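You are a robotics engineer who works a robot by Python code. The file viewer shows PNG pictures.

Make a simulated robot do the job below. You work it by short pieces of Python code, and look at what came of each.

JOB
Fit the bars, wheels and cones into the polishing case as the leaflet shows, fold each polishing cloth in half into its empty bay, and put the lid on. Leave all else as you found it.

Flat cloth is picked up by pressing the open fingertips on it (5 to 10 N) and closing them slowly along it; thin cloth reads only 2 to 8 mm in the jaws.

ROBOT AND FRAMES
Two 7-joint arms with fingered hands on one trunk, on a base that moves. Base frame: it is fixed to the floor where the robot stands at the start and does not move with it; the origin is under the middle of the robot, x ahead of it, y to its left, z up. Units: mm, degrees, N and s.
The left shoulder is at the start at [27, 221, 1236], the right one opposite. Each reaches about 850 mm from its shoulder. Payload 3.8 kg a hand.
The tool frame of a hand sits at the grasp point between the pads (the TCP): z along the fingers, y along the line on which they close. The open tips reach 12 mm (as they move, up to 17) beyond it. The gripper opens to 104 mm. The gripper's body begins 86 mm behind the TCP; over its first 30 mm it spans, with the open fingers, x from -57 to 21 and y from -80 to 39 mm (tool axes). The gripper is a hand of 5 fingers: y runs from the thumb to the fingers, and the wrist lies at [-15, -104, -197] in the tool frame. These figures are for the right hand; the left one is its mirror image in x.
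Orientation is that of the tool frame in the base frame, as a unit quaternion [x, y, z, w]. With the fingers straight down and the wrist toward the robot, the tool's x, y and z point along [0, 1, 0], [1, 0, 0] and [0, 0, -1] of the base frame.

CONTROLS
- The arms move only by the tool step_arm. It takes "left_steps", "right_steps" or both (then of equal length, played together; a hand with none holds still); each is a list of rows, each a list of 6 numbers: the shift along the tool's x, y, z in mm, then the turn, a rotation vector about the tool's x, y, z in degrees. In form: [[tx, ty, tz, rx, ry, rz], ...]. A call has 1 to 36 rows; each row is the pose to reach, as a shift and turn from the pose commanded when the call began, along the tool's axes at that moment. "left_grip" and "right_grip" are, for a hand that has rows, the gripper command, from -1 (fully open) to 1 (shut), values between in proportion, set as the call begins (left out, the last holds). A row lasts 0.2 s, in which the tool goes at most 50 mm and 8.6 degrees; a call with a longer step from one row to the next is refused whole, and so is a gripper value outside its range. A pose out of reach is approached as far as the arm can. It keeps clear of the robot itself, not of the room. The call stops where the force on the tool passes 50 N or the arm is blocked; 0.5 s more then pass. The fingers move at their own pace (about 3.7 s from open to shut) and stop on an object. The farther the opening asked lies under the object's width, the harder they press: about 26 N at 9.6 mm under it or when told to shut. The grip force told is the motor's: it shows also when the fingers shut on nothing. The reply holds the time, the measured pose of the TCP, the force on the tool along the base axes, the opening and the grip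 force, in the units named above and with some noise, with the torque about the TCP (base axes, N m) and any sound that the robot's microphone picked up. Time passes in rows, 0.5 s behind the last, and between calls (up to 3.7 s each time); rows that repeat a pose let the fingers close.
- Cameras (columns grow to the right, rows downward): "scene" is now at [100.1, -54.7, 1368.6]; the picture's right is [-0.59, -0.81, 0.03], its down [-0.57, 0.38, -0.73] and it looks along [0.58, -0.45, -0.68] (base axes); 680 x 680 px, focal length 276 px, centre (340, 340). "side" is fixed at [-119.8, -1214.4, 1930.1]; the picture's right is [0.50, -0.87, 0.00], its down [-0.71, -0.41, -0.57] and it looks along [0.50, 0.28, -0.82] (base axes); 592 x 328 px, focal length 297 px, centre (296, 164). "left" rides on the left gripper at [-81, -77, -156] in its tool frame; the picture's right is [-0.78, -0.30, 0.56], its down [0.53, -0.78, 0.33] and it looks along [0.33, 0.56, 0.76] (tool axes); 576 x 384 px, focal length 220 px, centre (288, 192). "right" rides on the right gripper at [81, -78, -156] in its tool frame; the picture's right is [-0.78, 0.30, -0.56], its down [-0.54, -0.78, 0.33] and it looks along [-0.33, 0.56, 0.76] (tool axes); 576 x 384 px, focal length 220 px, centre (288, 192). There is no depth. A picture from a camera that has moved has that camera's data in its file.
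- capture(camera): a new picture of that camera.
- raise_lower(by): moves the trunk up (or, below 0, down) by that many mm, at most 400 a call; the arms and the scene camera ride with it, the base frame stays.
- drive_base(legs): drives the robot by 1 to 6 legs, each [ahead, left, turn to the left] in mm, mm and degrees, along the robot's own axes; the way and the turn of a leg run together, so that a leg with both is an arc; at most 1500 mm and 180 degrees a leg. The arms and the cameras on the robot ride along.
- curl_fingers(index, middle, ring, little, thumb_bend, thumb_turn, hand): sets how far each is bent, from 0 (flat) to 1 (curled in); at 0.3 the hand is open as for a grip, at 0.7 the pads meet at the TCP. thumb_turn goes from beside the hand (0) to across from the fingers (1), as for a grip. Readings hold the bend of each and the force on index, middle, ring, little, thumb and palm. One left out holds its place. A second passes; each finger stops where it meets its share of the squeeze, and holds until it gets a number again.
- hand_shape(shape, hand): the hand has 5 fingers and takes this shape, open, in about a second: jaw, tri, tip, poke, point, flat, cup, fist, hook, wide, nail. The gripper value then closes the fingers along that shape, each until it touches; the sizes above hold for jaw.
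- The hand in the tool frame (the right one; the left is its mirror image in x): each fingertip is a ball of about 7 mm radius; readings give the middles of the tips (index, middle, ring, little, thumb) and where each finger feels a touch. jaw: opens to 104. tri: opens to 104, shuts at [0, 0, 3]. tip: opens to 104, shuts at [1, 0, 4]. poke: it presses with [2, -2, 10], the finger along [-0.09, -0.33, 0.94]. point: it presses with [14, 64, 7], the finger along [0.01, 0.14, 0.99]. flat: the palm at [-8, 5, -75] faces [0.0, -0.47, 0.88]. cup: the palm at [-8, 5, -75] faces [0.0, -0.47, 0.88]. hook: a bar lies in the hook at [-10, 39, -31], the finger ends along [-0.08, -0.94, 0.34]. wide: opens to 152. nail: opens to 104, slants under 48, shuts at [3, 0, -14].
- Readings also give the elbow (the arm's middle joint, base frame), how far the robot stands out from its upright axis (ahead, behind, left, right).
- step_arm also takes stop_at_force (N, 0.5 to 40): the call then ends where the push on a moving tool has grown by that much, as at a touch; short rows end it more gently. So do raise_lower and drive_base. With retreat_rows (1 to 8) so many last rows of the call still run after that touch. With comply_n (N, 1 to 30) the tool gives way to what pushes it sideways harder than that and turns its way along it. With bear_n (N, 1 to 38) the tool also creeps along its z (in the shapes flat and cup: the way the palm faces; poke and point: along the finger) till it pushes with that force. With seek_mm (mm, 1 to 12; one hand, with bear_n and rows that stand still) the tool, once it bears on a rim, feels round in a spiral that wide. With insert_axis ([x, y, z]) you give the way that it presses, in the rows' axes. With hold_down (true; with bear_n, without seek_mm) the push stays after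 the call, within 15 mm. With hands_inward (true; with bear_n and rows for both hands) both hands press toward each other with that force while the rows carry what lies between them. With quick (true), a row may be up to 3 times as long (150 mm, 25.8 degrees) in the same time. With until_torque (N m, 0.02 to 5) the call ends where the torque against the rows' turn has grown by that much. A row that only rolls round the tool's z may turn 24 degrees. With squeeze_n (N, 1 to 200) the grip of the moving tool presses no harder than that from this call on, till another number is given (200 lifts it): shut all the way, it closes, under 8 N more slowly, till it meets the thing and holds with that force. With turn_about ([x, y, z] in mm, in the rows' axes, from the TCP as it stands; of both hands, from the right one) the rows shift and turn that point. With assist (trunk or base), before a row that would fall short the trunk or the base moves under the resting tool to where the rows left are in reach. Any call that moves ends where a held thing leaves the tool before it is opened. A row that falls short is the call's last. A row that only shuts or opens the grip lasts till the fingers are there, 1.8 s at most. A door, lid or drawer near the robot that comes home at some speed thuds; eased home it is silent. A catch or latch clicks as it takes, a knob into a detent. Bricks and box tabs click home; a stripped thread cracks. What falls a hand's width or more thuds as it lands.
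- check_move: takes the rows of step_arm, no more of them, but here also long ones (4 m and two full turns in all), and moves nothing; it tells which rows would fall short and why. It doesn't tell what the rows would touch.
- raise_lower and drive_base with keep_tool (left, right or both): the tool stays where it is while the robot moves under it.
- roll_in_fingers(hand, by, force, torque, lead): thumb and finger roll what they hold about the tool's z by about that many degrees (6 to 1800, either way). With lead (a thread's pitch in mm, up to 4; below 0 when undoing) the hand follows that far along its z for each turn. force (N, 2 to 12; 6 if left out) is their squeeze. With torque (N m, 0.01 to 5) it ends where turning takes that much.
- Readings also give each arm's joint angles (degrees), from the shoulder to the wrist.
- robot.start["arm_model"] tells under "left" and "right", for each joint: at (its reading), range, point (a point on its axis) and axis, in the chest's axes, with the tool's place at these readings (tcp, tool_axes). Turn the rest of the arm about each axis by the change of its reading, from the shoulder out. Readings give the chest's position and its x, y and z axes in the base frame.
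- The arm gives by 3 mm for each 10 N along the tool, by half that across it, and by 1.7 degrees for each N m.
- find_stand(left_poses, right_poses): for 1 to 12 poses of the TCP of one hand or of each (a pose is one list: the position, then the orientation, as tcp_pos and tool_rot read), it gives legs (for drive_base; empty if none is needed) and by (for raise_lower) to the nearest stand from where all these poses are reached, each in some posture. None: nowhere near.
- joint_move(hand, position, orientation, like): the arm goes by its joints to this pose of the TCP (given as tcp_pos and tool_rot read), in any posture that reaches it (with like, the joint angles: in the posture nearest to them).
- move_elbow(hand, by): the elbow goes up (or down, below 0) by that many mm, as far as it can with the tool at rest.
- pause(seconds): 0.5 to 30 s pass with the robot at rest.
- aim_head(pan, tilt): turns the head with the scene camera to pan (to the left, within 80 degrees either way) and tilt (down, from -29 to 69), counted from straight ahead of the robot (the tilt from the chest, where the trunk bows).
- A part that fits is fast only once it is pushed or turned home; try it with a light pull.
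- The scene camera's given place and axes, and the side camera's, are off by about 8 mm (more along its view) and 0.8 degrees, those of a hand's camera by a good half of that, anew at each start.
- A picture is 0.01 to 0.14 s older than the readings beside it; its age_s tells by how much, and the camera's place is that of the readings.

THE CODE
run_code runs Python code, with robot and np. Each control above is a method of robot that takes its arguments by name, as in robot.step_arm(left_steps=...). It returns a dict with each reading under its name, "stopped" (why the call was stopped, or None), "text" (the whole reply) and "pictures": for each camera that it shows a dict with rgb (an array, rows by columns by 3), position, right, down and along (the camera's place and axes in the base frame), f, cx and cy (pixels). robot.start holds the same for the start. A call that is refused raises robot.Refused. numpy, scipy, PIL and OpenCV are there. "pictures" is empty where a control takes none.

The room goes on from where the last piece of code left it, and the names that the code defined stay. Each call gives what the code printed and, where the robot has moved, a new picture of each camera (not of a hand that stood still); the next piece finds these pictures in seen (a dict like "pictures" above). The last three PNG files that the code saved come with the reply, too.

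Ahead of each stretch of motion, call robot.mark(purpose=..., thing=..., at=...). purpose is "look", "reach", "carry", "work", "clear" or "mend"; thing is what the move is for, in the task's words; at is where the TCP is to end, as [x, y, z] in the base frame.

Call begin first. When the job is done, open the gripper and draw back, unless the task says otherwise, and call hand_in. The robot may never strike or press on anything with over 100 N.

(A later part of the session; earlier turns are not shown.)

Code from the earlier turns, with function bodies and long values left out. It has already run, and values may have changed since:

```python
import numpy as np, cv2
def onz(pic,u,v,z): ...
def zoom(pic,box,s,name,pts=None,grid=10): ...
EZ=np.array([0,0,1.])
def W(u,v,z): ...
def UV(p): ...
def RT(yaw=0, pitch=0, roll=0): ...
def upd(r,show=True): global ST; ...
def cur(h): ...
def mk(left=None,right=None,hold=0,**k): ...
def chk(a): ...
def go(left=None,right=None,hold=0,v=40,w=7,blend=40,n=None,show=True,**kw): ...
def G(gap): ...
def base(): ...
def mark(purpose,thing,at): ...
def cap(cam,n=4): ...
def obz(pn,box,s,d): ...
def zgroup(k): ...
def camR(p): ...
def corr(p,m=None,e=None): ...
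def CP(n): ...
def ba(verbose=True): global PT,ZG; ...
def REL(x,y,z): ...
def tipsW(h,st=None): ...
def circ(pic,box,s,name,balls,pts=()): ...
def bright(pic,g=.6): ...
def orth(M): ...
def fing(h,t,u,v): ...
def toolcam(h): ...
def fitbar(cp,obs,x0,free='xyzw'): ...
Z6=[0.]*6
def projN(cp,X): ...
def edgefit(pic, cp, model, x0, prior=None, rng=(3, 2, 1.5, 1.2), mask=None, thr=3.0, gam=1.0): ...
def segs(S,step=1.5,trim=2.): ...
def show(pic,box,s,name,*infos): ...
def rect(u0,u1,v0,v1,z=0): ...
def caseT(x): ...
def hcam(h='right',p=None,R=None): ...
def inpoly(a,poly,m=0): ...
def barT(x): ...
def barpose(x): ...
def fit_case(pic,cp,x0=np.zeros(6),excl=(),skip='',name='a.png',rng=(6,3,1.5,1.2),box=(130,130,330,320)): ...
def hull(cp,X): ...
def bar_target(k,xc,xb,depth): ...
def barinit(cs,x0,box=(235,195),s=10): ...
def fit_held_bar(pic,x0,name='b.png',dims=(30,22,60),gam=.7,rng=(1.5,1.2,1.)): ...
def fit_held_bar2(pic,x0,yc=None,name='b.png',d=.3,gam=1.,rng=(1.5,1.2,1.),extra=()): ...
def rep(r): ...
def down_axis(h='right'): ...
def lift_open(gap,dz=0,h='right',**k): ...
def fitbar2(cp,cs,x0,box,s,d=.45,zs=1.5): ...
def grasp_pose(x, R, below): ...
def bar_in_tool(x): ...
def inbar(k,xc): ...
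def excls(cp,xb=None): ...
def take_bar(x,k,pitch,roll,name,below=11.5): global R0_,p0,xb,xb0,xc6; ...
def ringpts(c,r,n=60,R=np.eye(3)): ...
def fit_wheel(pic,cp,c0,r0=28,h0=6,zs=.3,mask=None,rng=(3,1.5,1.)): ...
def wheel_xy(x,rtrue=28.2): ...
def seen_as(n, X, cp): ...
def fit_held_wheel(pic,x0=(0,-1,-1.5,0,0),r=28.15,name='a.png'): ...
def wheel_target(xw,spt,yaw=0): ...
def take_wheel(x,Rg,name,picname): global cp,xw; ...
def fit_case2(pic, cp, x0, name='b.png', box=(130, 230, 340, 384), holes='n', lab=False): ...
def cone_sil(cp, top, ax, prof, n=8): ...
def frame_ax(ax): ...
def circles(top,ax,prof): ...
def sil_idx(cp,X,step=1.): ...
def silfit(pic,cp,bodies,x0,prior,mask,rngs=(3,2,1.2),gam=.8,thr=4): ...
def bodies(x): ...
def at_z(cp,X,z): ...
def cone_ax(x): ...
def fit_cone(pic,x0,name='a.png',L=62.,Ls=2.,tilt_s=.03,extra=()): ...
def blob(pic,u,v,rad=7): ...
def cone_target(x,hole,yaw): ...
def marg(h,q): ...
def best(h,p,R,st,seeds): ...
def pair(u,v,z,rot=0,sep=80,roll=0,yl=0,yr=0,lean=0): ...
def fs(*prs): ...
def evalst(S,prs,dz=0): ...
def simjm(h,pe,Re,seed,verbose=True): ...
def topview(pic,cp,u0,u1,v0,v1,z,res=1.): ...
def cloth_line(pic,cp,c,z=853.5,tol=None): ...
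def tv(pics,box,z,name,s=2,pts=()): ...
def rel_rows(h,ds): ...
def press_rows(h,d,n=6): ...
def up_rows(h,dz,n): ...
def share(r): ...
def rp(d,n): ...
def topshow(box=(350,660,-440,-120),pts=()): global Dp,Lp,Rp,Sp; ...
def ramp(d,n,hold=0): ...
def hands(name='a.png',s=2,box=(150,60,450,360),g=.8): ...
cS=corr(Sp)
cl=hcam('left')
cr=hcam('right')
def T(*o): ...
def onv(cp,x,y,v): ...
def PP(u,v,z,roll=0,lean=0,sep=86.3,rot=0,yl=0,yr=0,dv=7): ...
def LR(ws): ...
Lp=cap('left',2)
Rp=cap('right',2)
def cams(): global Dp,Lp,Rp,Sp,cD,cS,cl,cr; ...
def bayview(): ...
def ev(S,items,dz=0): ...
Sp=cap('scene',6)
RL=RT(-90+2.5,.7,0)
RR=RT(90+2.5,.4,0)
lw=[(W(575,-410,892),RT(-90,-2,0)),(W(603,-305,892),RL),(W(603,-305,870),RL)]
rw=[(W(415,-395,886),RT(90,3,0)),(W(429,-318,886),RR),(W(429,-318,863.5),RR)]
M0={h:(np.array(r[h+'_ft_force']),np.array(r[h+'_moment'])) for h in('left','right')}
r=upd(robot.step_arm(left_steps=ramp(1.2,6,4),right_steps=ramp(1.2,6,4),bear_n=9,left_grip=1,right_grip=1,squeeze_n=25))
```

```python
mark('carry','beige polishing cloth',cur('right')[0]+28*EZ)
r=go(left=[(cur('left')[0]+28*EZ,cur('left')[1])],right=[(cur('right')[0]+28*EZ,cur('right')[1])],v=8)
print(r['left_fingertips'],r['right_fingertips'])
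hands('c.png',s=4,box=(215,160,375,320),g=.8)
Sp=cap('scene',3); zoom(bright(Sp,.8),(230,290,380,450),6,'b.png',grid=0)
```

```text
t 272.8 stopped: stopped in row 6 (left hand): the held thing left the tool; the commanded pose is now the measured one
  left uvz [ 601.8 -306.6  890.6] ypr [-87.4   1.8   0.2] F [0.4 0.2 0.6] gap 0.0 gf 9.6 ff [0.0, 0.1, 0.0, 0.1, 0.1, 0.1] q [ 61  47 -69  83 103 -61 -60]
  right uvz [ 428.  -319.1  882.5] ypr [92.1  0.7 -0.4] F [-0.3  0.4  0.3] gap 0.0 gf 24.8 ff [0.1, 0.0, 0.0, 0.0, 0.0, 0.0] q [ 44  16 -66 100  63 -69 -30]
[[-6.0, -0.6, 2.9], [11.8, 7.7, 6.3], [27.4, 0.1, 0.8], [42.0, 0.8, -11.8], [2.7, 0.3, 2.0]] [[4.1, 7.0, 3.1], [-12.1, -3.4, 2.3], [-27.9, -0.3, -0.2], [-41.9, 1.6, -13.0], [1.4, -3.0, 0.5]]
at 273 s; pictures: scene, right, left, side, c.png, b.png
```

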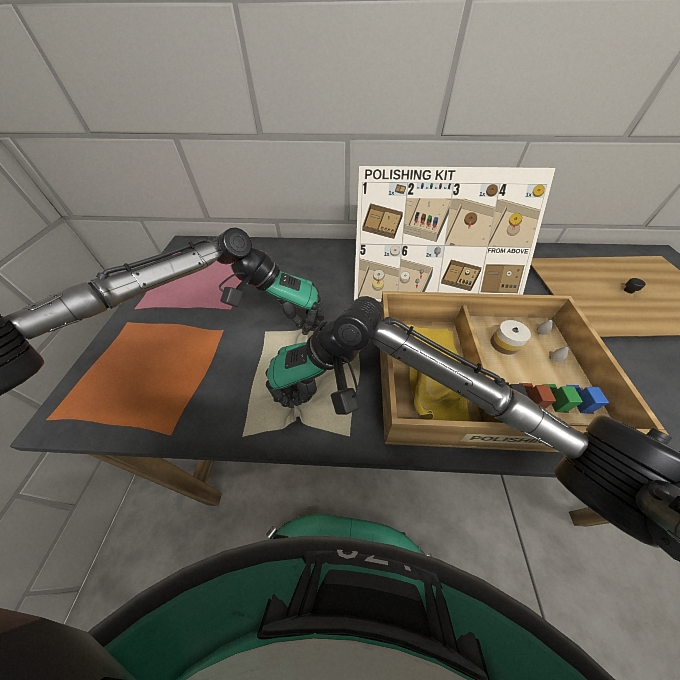

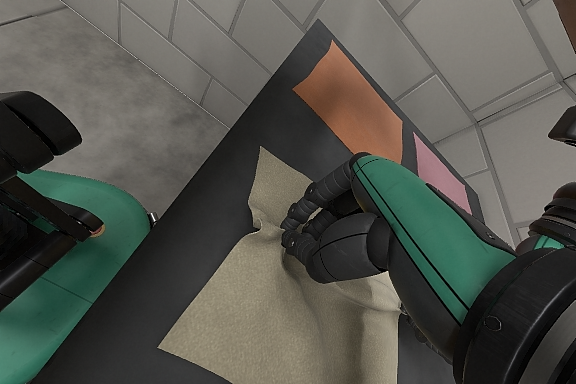

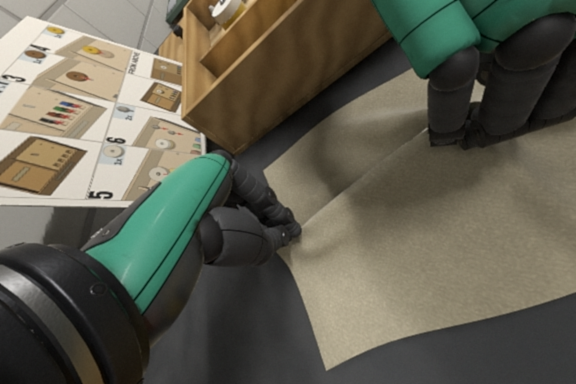

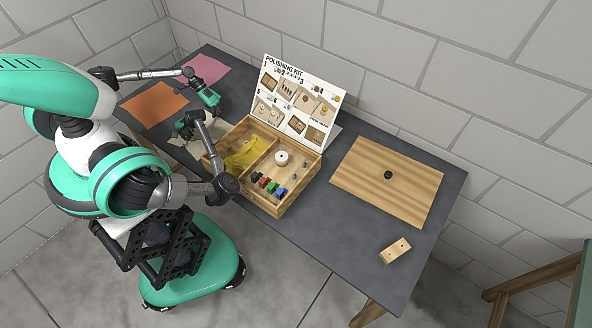

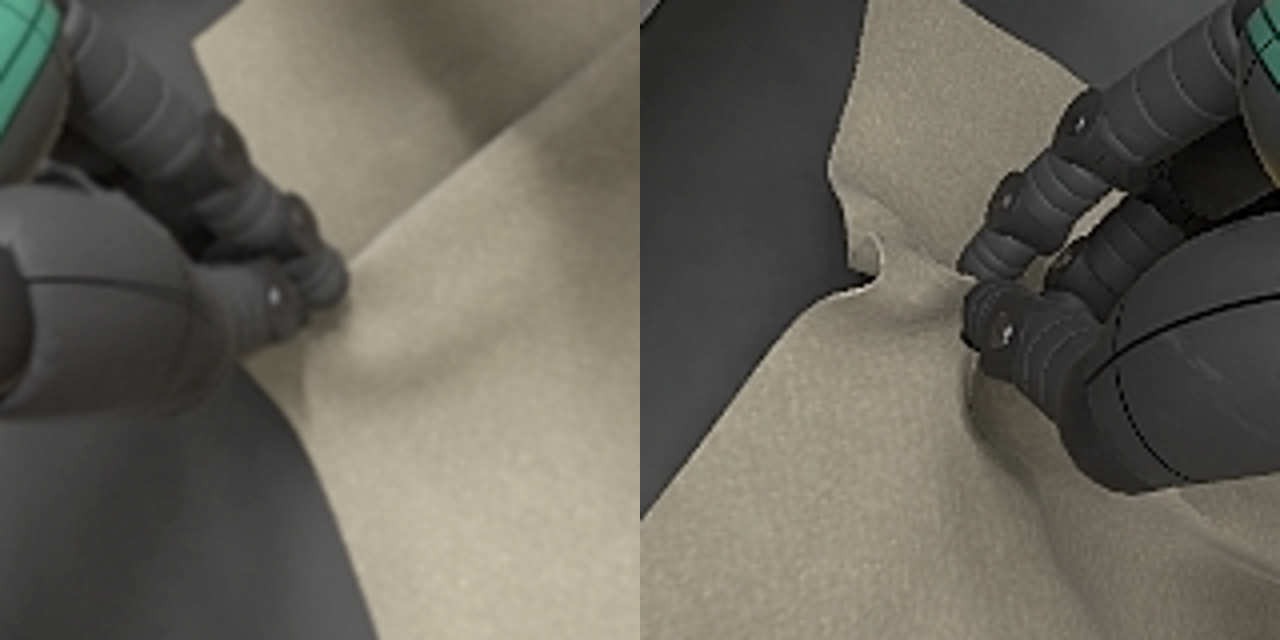

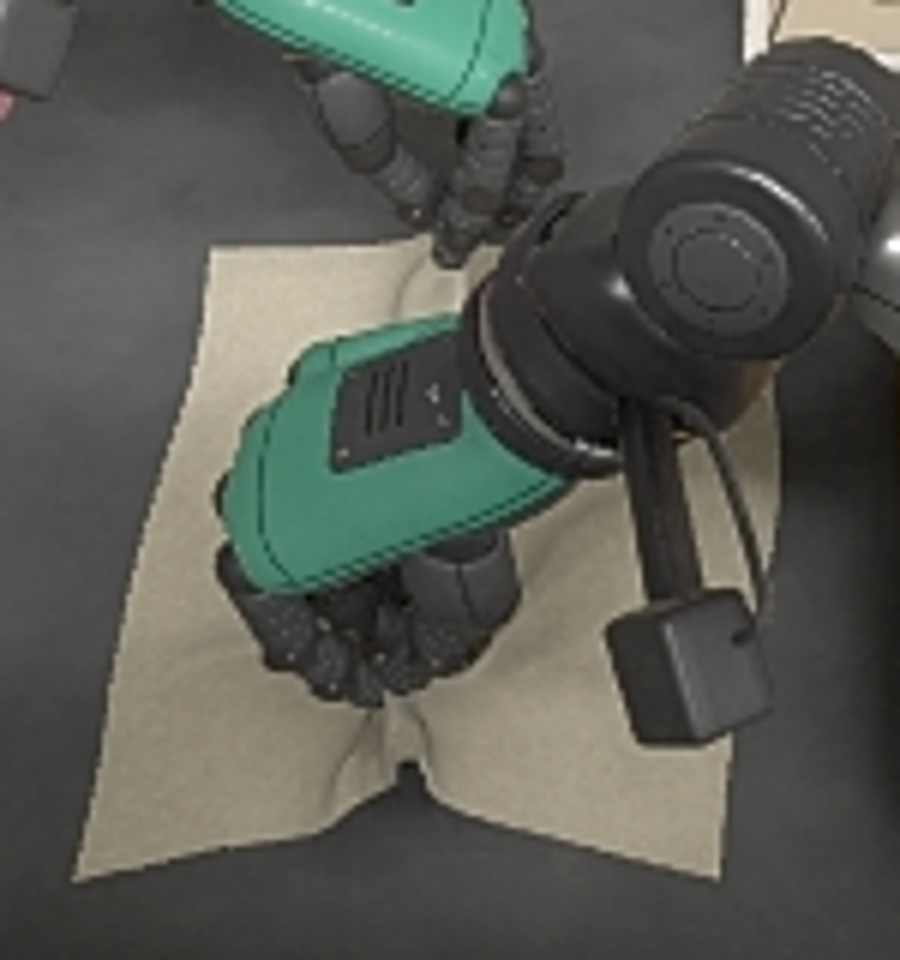

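```python
cams(); Dp=cap('side',8)
zoom(bright(Rp,.7),(320,250,460,384),6,'a.png',grid=10)
zoom(bright(Dp,.8),(185,90,245,140),14,'b.png',grid=10)
zoom(bright(Lp,.9),(250,130,440,310),5,'c.png',grid=10)
```

```text
at 273 s; pictures: a.png, b.png, c.png
```

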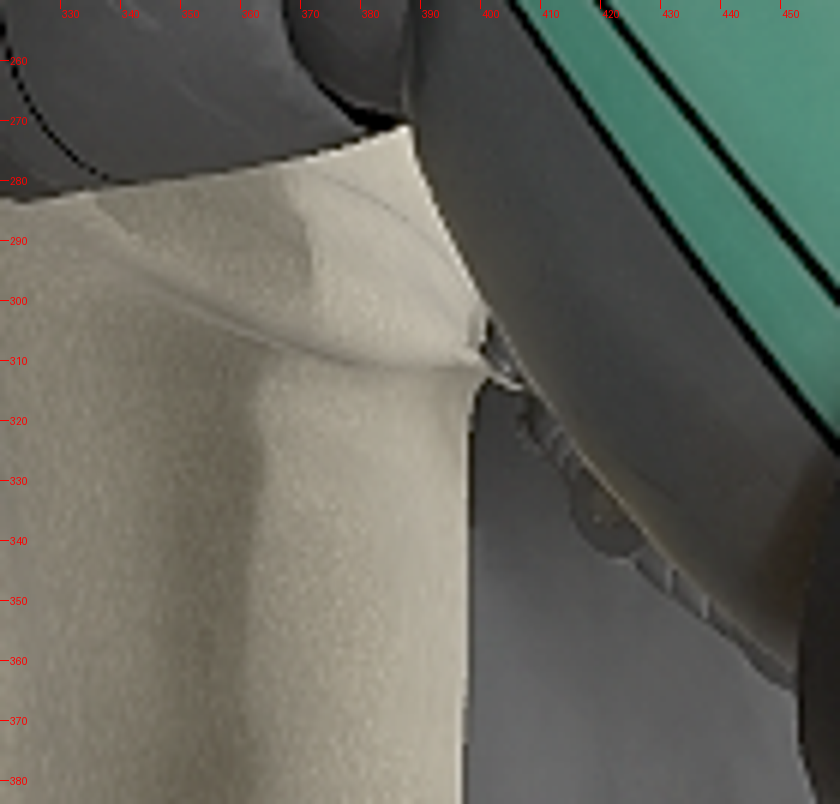

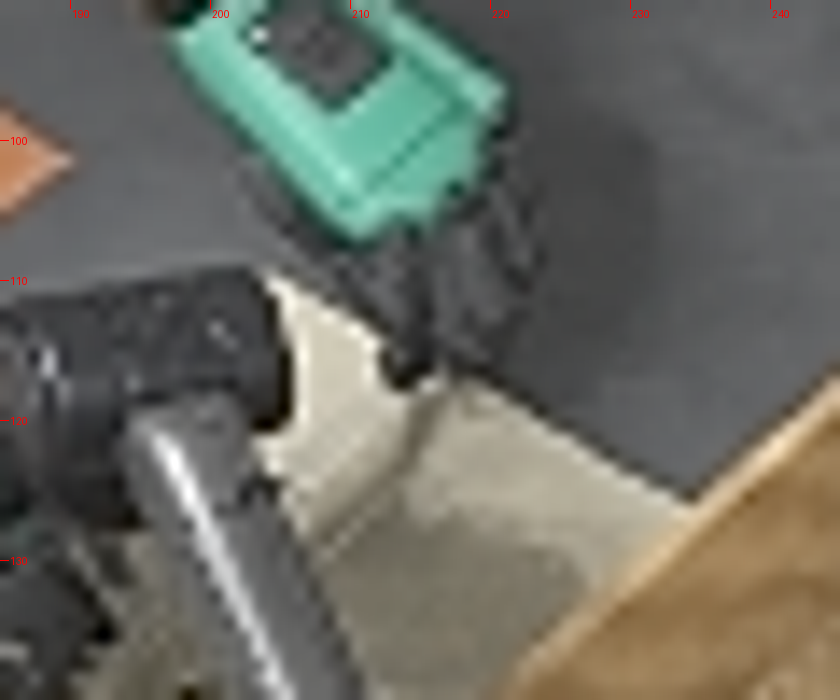

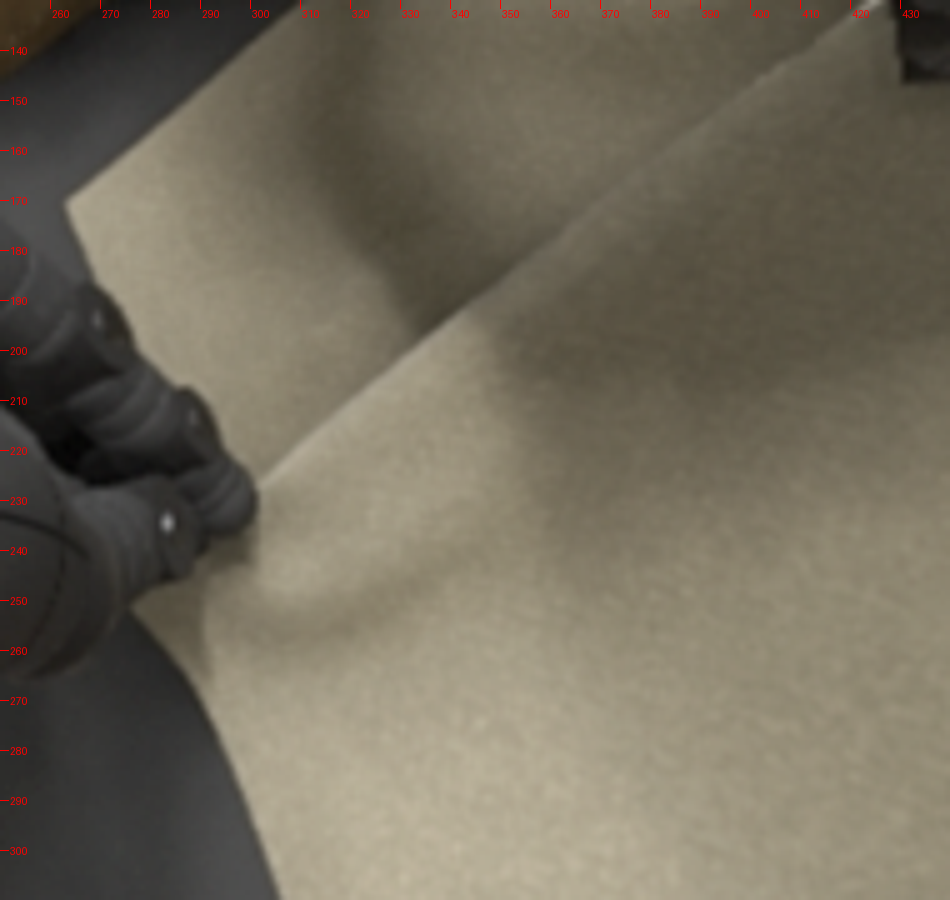

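```python
r=go(left=[(cur('left')[0]+27*EZ,cur('left')[1])],right=[(cur('right')[0]+27*EZ,cur('right')[1])],v=8,left_grip=1,right_grip=1)
print(r['left_fingertips'],r['right_fingertips'])
cams()
zoom(bright(Rp,.7),(240,180,460,384),4,'a.png',grid=10)
zoom(bright(Sp,.8),(230,270,380,450),5,'b.png',grid=0)
zoom(bright(Lp,.9),(230,100,500,370),3.5,'c.png',grid=10)
```

```text
t 274.8 stopped: None
  left uvz [ 602.1 -306.4  917.5] ypr [-87.4   1.8   0.2] F [ 0.5 -0.   0.5] gap 0.0 gf 3.2 ff [0.1, 0.1, 0.0, 0.0, 0.0, 0.0] q [ 62  49 -68  85 103 -63 -58]
  right uvz [ 427.4 -319.   909.6] ypr [92.1  0.7 -0.4] F [-0.3 -0.1  0.4] gap 0.0 gf 24.7 ff [0.1, 0.1, 0.1, 0.1, 0.0, 0.0] q [ 46  16 -64 103  64 -72 -27]
[[-7.0, -0.3, 1.9], [10.7, 6.6, 5.0], [28.6, 4.0, -0.1], [41.2, 5.3, -11.9], [3.8, -1.5, -0.1]] [[4.1, 7.0, 3.1], [-12.1, -3.4, 2.3], [-27.9, -0.3, -0.2], [-41.9, 1.6, -13.0], [1.4, -3.0, 0.5]]
at 275 s; pictures: scene, right, left, side, a.png, b.png, c.png
```

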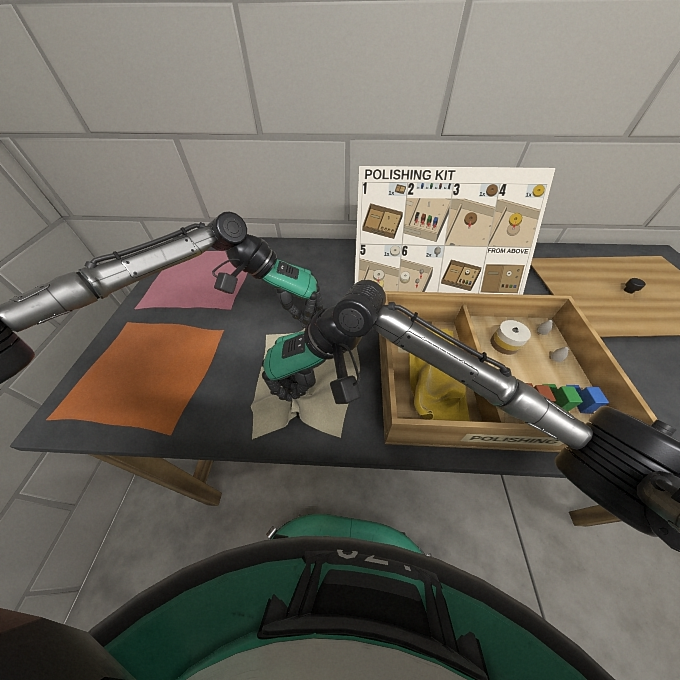

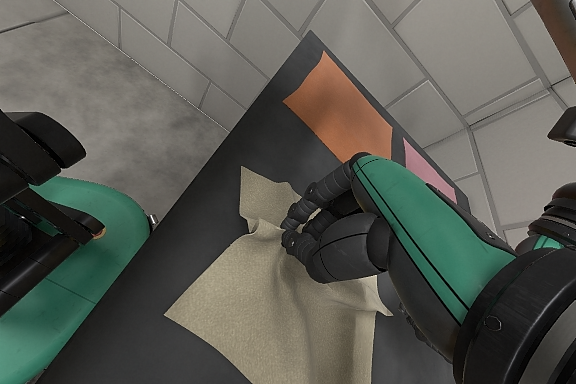

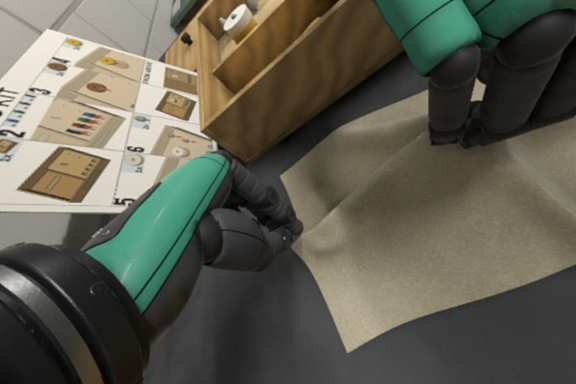

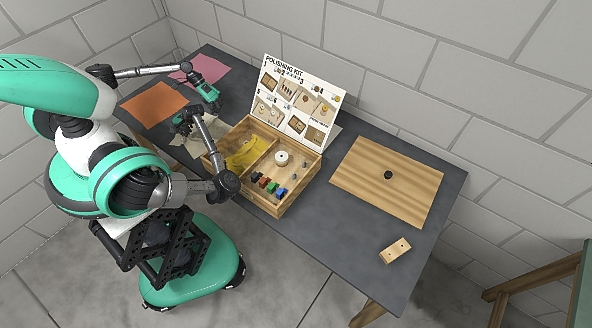

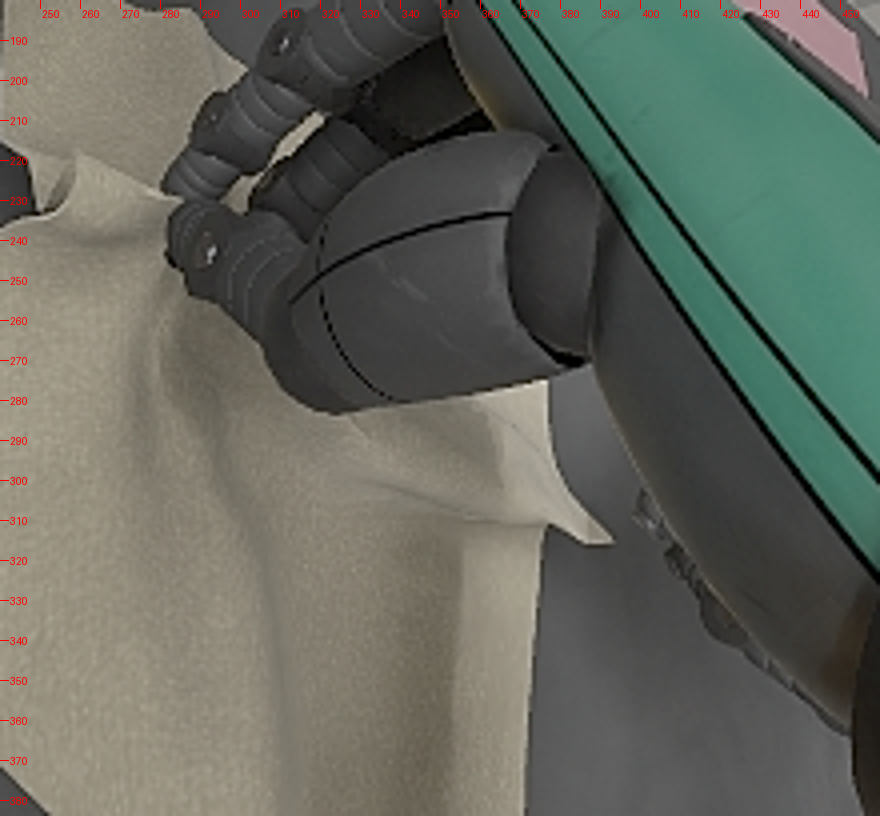

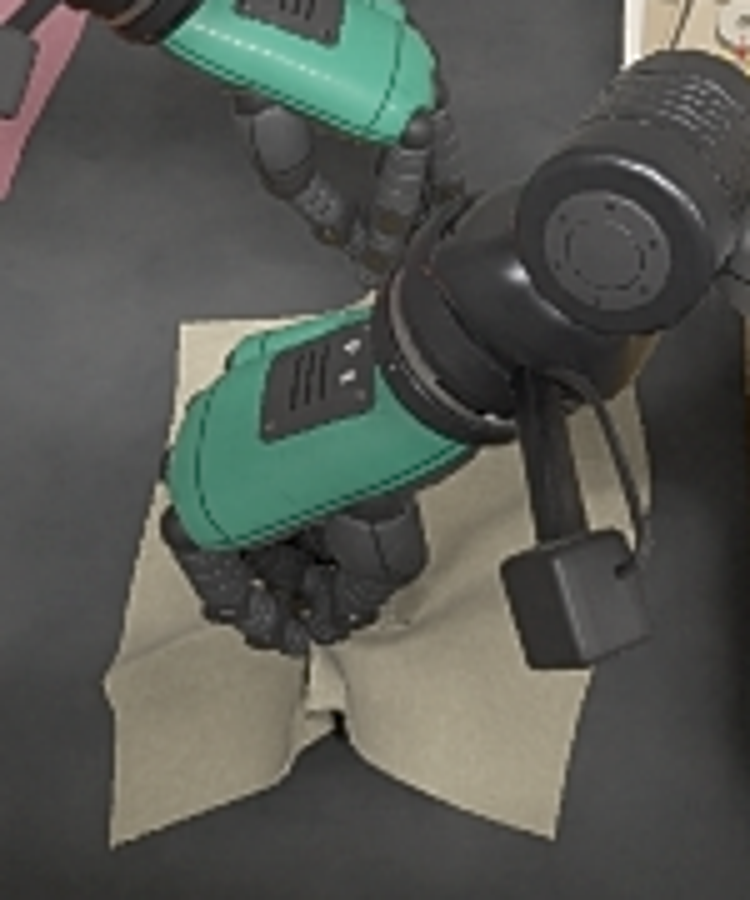

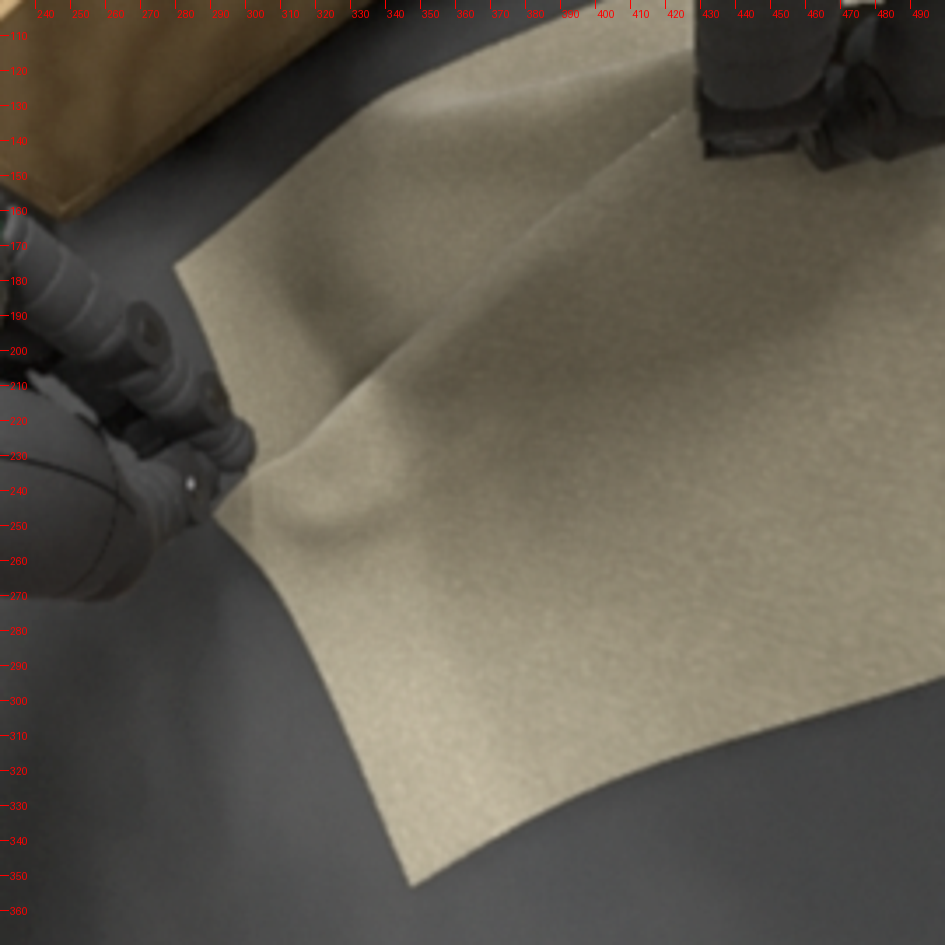

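```python
T((cr,392.5,315.5),(cl,290.5,246.5))
tv([(bright(Sp,.8),cS),(bright(Lp,.9),cl),(bright(Rp,.8),cr)],(500,660,-440,-190),853.5,'a.png',s=2.2)
for (x,y) in [(302,236),(315,227),(335,207),(370,177),(425,133)]:
    print((x,y),[np.round(UV(onz(cl,x,y,z))[:2]).tolist() for z in (870,880,890,900)])
for (x,y) in [(392.5,315.5),(380,312),(360,310),(340,300),(375,298),(365,287)]:
    print((x,y),[np.round(UV(onz(cr,x,y,z))[:2]).tolist() for z in (860,870,880,890)])
zoom(bright(cap('side',8),.8),(185,90,245,140),14,'b.png',grid=10)
```

```text
[ 630.3 -313.6  868.3] [2.0, 2.0]
(302, 236) [[611.0, -316.0], [606.0, -312.0], [601.0, -307.0], [596.0, -303.0]]
(315, 227) [[593.0, -318.0], [589.0, -314.0], [585.0, -309.0], [581.0, -305.0]]
(335, 207) [[565.0, -328.0], [562.0, -323.0], [560.0, -318.0], [557.0, -313.0]]
(370, 177) [[521.0, -338.0], [520.0, -332.0], [520.0, -327.0], [520.0, -321.0]]
(425, 133) [[461.0, -350.0], [464.0, -344.0], [466.0, -338.0], [469.0, -332.0]]
(392.5, 315.5) [[645.0, -311.0], [631.0, -315.0], [616.0, -319.0], [602.0, -324.0]]
(380, 312) [[619.0, -316.0], [606.0, -320.0], [593.0, -324.0], [580.0, -328.0]]
(360, 310) [[581.0, -327.0], [570.0, -330.0], [559.0, -334.0], [547.0, -337.0]]
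(340, 300) [[546.0, -328.0], [536.0, -331.0], [527.0, -335.0], [517.0, -338.0]]
(375, 298) [[607.0, -302.0], [594.0, -307.0], [582.0, -312.0], [569.0, -316.0]]
(365, 287) [[586.0, -296.0], [574.0, -301.0], [563.0, -306.0], [551.0, -311.0]]
at 275 s; pictures: a.png, b.png
```

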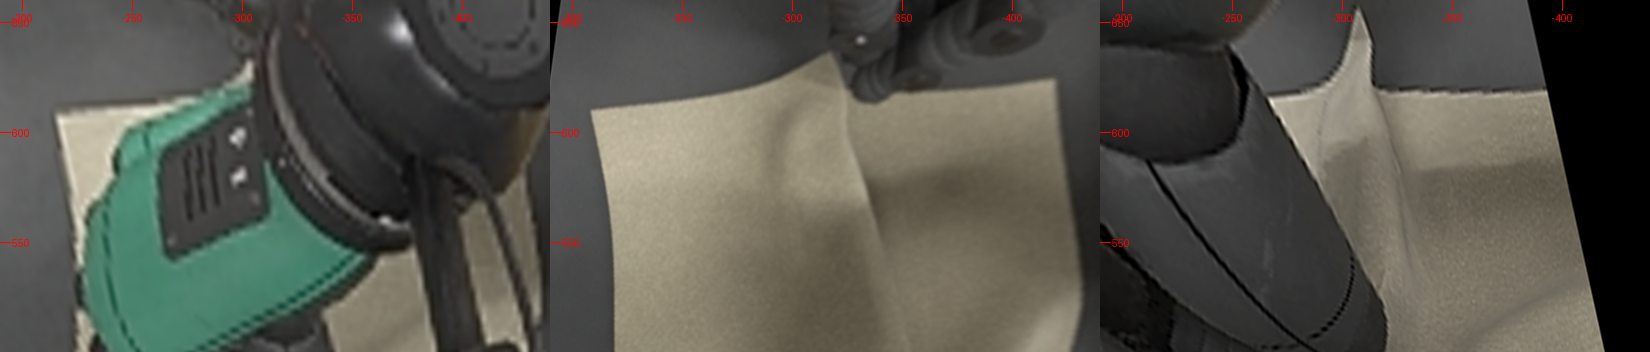

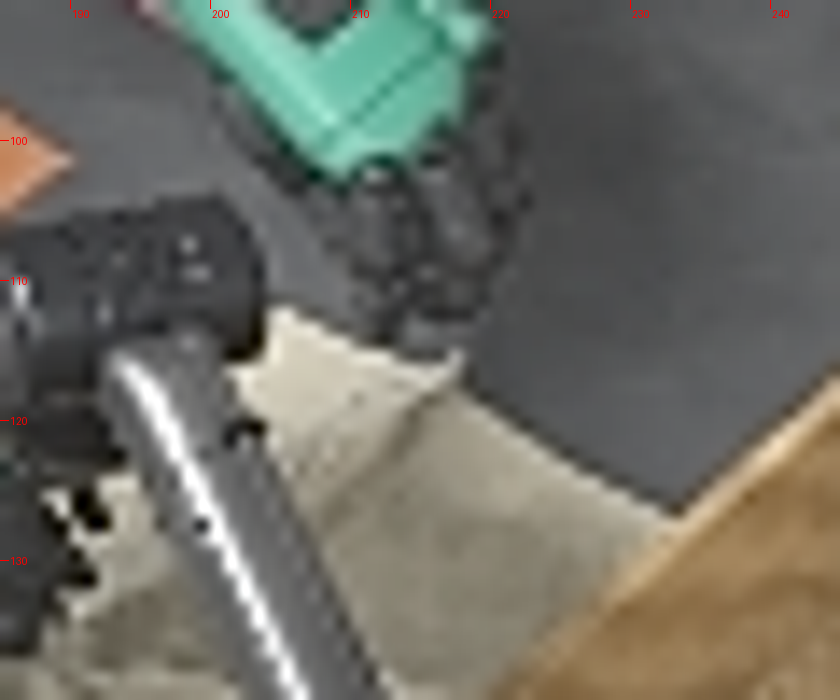

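```python
RL=RT(-88,.7,0)
lw=[(W(590,-313,912),RL),(W(590,-314,871),RL)]
mark('mend','beige polishing cloth',lw[-1][0])
a=mk(left=lw,v=6,blend=8); print(len(a['left_steps']))
r=upd(robot.step_arm(**a,left_grip=G(48)))
M0['left']=(np.array(r['left_ft_force']),np.array(r['left_moment']))
r=upd(robot.step_arm(left_steps=[Z6]*4,bear_n=7)); share(r)
hands('c.png',s=3,box=(200,130,400,330),g=.9)
```

```text
12
t 277.5 stopped: None
  left uvz [ 590.3 -314.1  870.7] ypr [-88.    0.9   0.2] F [0.3 0.3 0.7] gap 47.2 gf 0.1 ff [0.0, 0.0, 0.1, 0.0, 0.1, 0.0] q [ 58  47 -69  84 100 -59 -59]
  right uvz [ 427.5 -319.   909.5] ypr [92.1  0.8 -0.3] F [-0.1  0.2  0.3] gap 0.0 gf 25.5 ff [0.0, 0.0, 0.0, 0.0, 0.0, 0.0] q [ 46  16 -64 103  64 -72 -27]
t 278.5 stopped: None
  left uvz [ 589.9 -314.3  867.4] ypr [-87.9   0.9  -0. ] F [-0.3  0.2  3.8] gap 47.5 gf 0.0 ff [0.0, 0.1, 0.0, 0.0, 0.1, 0.0] q [ 58  46 -69  84 100 -59 -60]
  right uvz [ 426.9 -319.1  910. ] ypr [92.1  0.8 -0.3] F [-0.1  0.   0.2] gap 0.0 gf 24.5 ff [0.0, 0.0, 0.0, 0.0, 0.0, 0.1] q [ 46  16 -64 103  64 -72 -27]
left F tool [-1.4  0.1 -6.8] M tool [0.23, 0.04, -0.02] centre of pressure y -34 [[-6.5, 31.6, 3.6], [11.4, 31.2, 4.3], [26.8, 32.5, -0.3], [42.9, 33.4, -11.9], [-0.1, -32.6, 3.2]]
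right F tool [-0.2  0.1 -0.1] M tool [0.03, 0.01, 0.01] centre of pressure y None [[4.1, 7.0, 3.1], [-12.1, -3.4, 2.3], [-27.9, -0.3, -0.2], [-41.9, 1.6, -13.0], [1.4, -3.0, 0.5]]
at 279 s; pictures: scene, left, side, c.png
```

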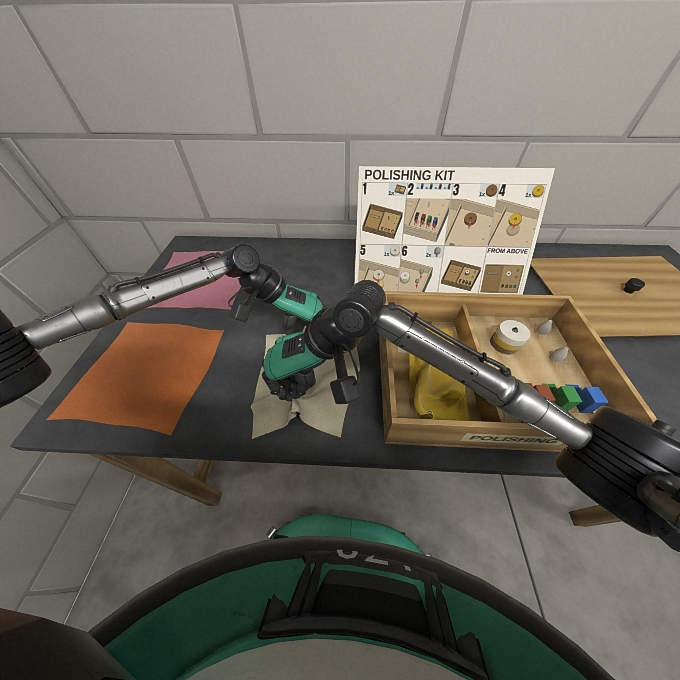

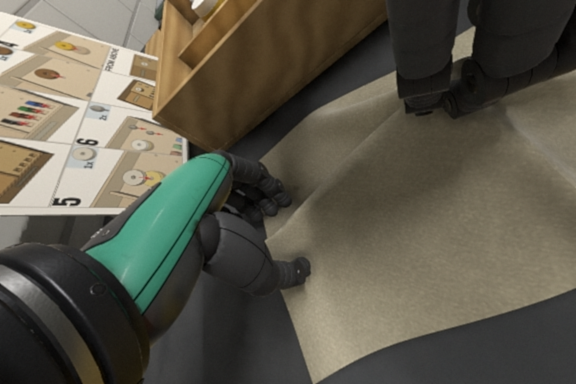

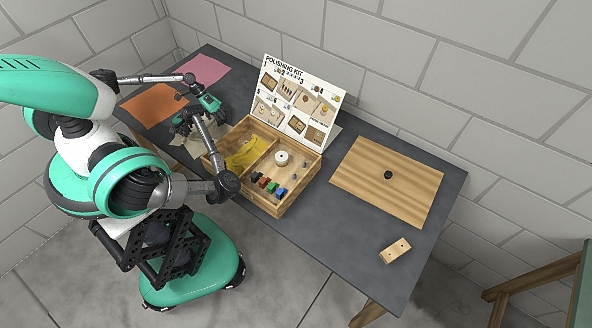

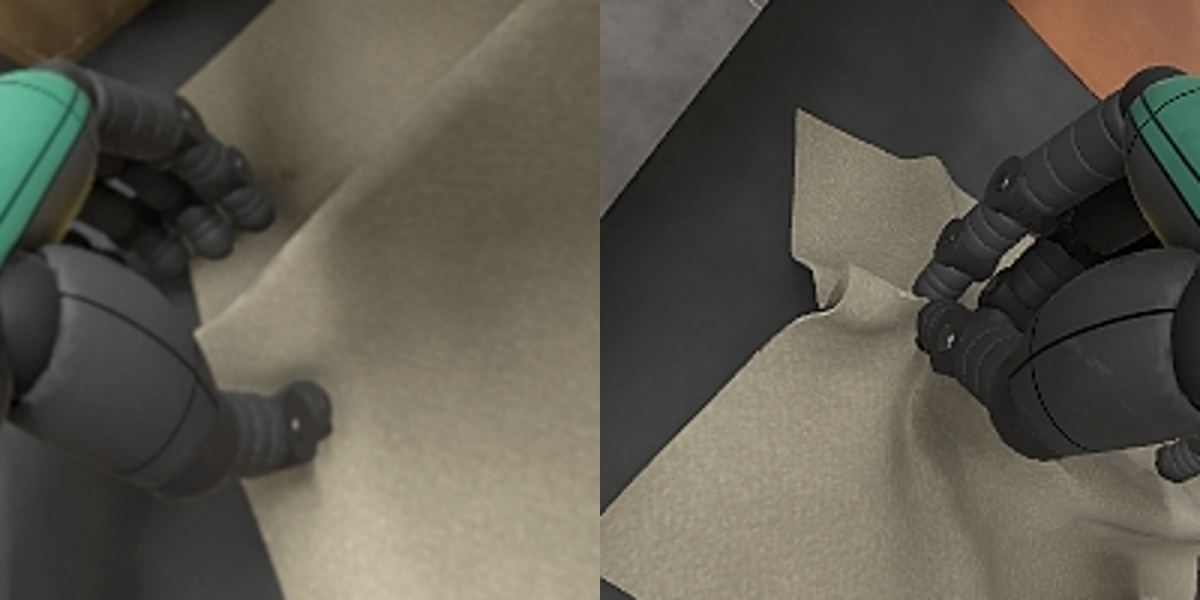

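```python
rows_=rp(-.7,3)+rp(-.4,2)+rp(0,4)
r=upd(robot.step_arm(left_steps=rows_,bear_n=6,left_grip=1,squeeze_n=25)); share(r)
hands('c.png',s=4,box=(215,160,375,320),g=.9)
```

```text
t 280.8 stopped: None
  left uvz [ 590.7 -314.3  866. ] ypr [-87.9   0.6  -0.3] F [0.4 1.  4.7] gap 17.8 gf 25.1 ff [0.0, 0.1, 0.0, 0.1, 0.0, 0.1] q [ 58  46 -69  84  99 -59 -59]
  right uvz [ 427.7 -318.8  910.1] ypr [92.1  0.7 -0.3] F [-0.1  0.   0.3] gap 0.0 gf 25.0 ff [0.1, 0.0, 0.1, 0.0, 0.1, 0.1] q [ 46  16 -64 103  64 -72 -27]
left F tool [ 1.5  0.7 -1.9] M tool [0.03, -0.04, 0.01] centre of pressure y -14 [[-6.1, 15.4, 2.4], [10.9, 18.1, 1.1], [27.3, 18.2, 0.8], [42.8, 18.4, -11.4], [-1.6, 3.1, -2.2]]
right F tool [ 0.1  0.5 -0.2] M tool [0.09, -0.04, 0.03] centre of pressure y None [[4.1, 7.0, 3.1], [-12.1, -3.4, 2.3], [-27.9, -0.3, -0.2], [-41.9, 1.6, -13.0], [1.4, -3.0, 0.5]]
at 281 s; pictures: scene, left, side, c.png
```

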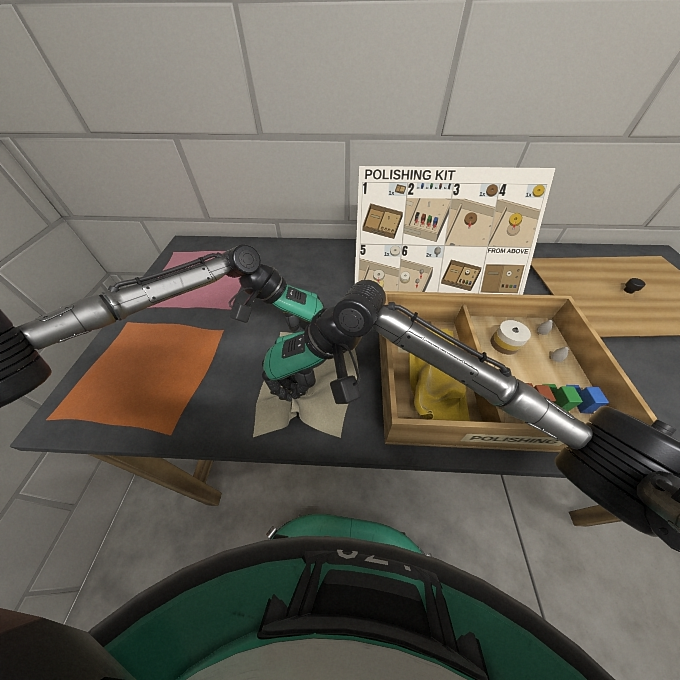

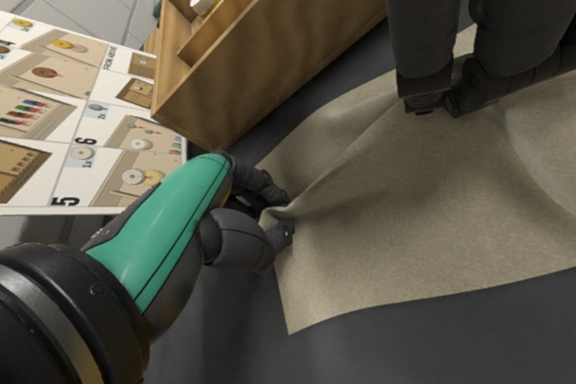

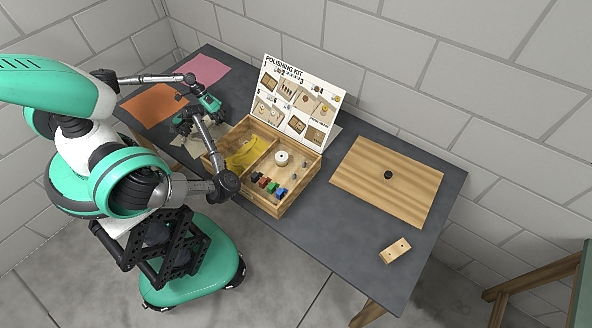

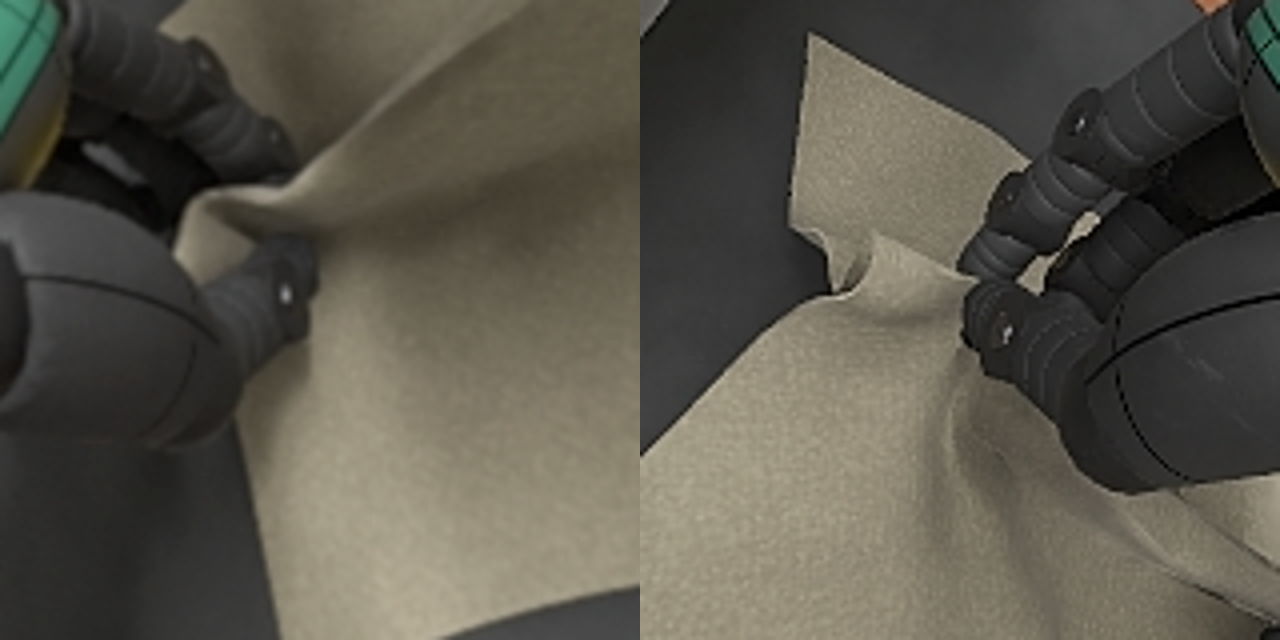

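```python
lw=[(W(591,-314,900),RT(-88,.5,0)),(W(595,-320,1068),RT(-90,0,-3))]
rw=[(W(428,-319,918),RT(92,.5,0)),(W(430,-328,1080),RT(90,0,3))]
mark('carry','beige polishing cloth',rw[-1][0])
a=mk(left=lw,right=rw,v=16,blend=15); chk(a)
r=upd(robot.step_arm(**a)); print(r['left_fingertips'],r['right_fingertips'])
def hangview():
    cams()
    zoom(bright(Rp,.7),(170,170,440,360),4.4,'a.png',grid=10)
    zoom(bright(Sp,.8),(240,260,380,440),5,'b.png',grid=10)
    zoom(bright(Lp,.9),(240,80,576,320),3.5,'c.png',grid=10)
hangview()
```

```text
15 rows: every row is in reach
left fingertips at the last pose, as now bent (base frame): [[545.0, -402.0, 1065.0], [562.0, -406.0, 1066.0], [578.0, -408.0, 1066.0], [595.0, -411.0, 1077.0], [552.0, -390.0, 1070.0]]
right fingertips at the last pose, as now bent (base frame): [[385.0, -369.0, 1076.0], [400.0, -381.0, 1076.0], [417.0, -380.0, 1078.0], [432.0, -379.0, 1090.0], [387.0, -379.0, 1080.0]]
t 284.5 stopped: None
  left uvz [ 595.3 -319.3 1067.6] ypr [-89.9   0.3   3.4] F [ 0.3 -0.3  0.7] gap 8.9 gf 25.2 ff [0.1, 0.0, 0.0, 0.0, 0.0, 0.0] q [ 76  46 -62  87 106 -81 -46]
  right uvz [ 430.1 -328.7 1079.6] ypr [90.   0.  -3.2] F [-0.4  0.2  0.4] gap 0.0 gf 25.0 ff [0.1, 0.0, 0.1, 0.0, 0.1, 0.1] q [ 63  11 -54 107  78 -88 -12]
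[[-7.5, 17.1, 3.9], [10.7, 15.1, 1.7], [26.9, 12.5, -0.5], [42.7, 14.7, -11.1], [-1.5, 5.5, -1.2]] [[4.1, 7.0, 3.1], [-12.1, -3.4, 2.3], [-27.9, -0.3, -0.2], [-41.9, 1.6, -13.0], [1.4, -3.0, 0.5]]
at 285 s; pictures: scene, right, left, side, a.png, b.png, c.png
```

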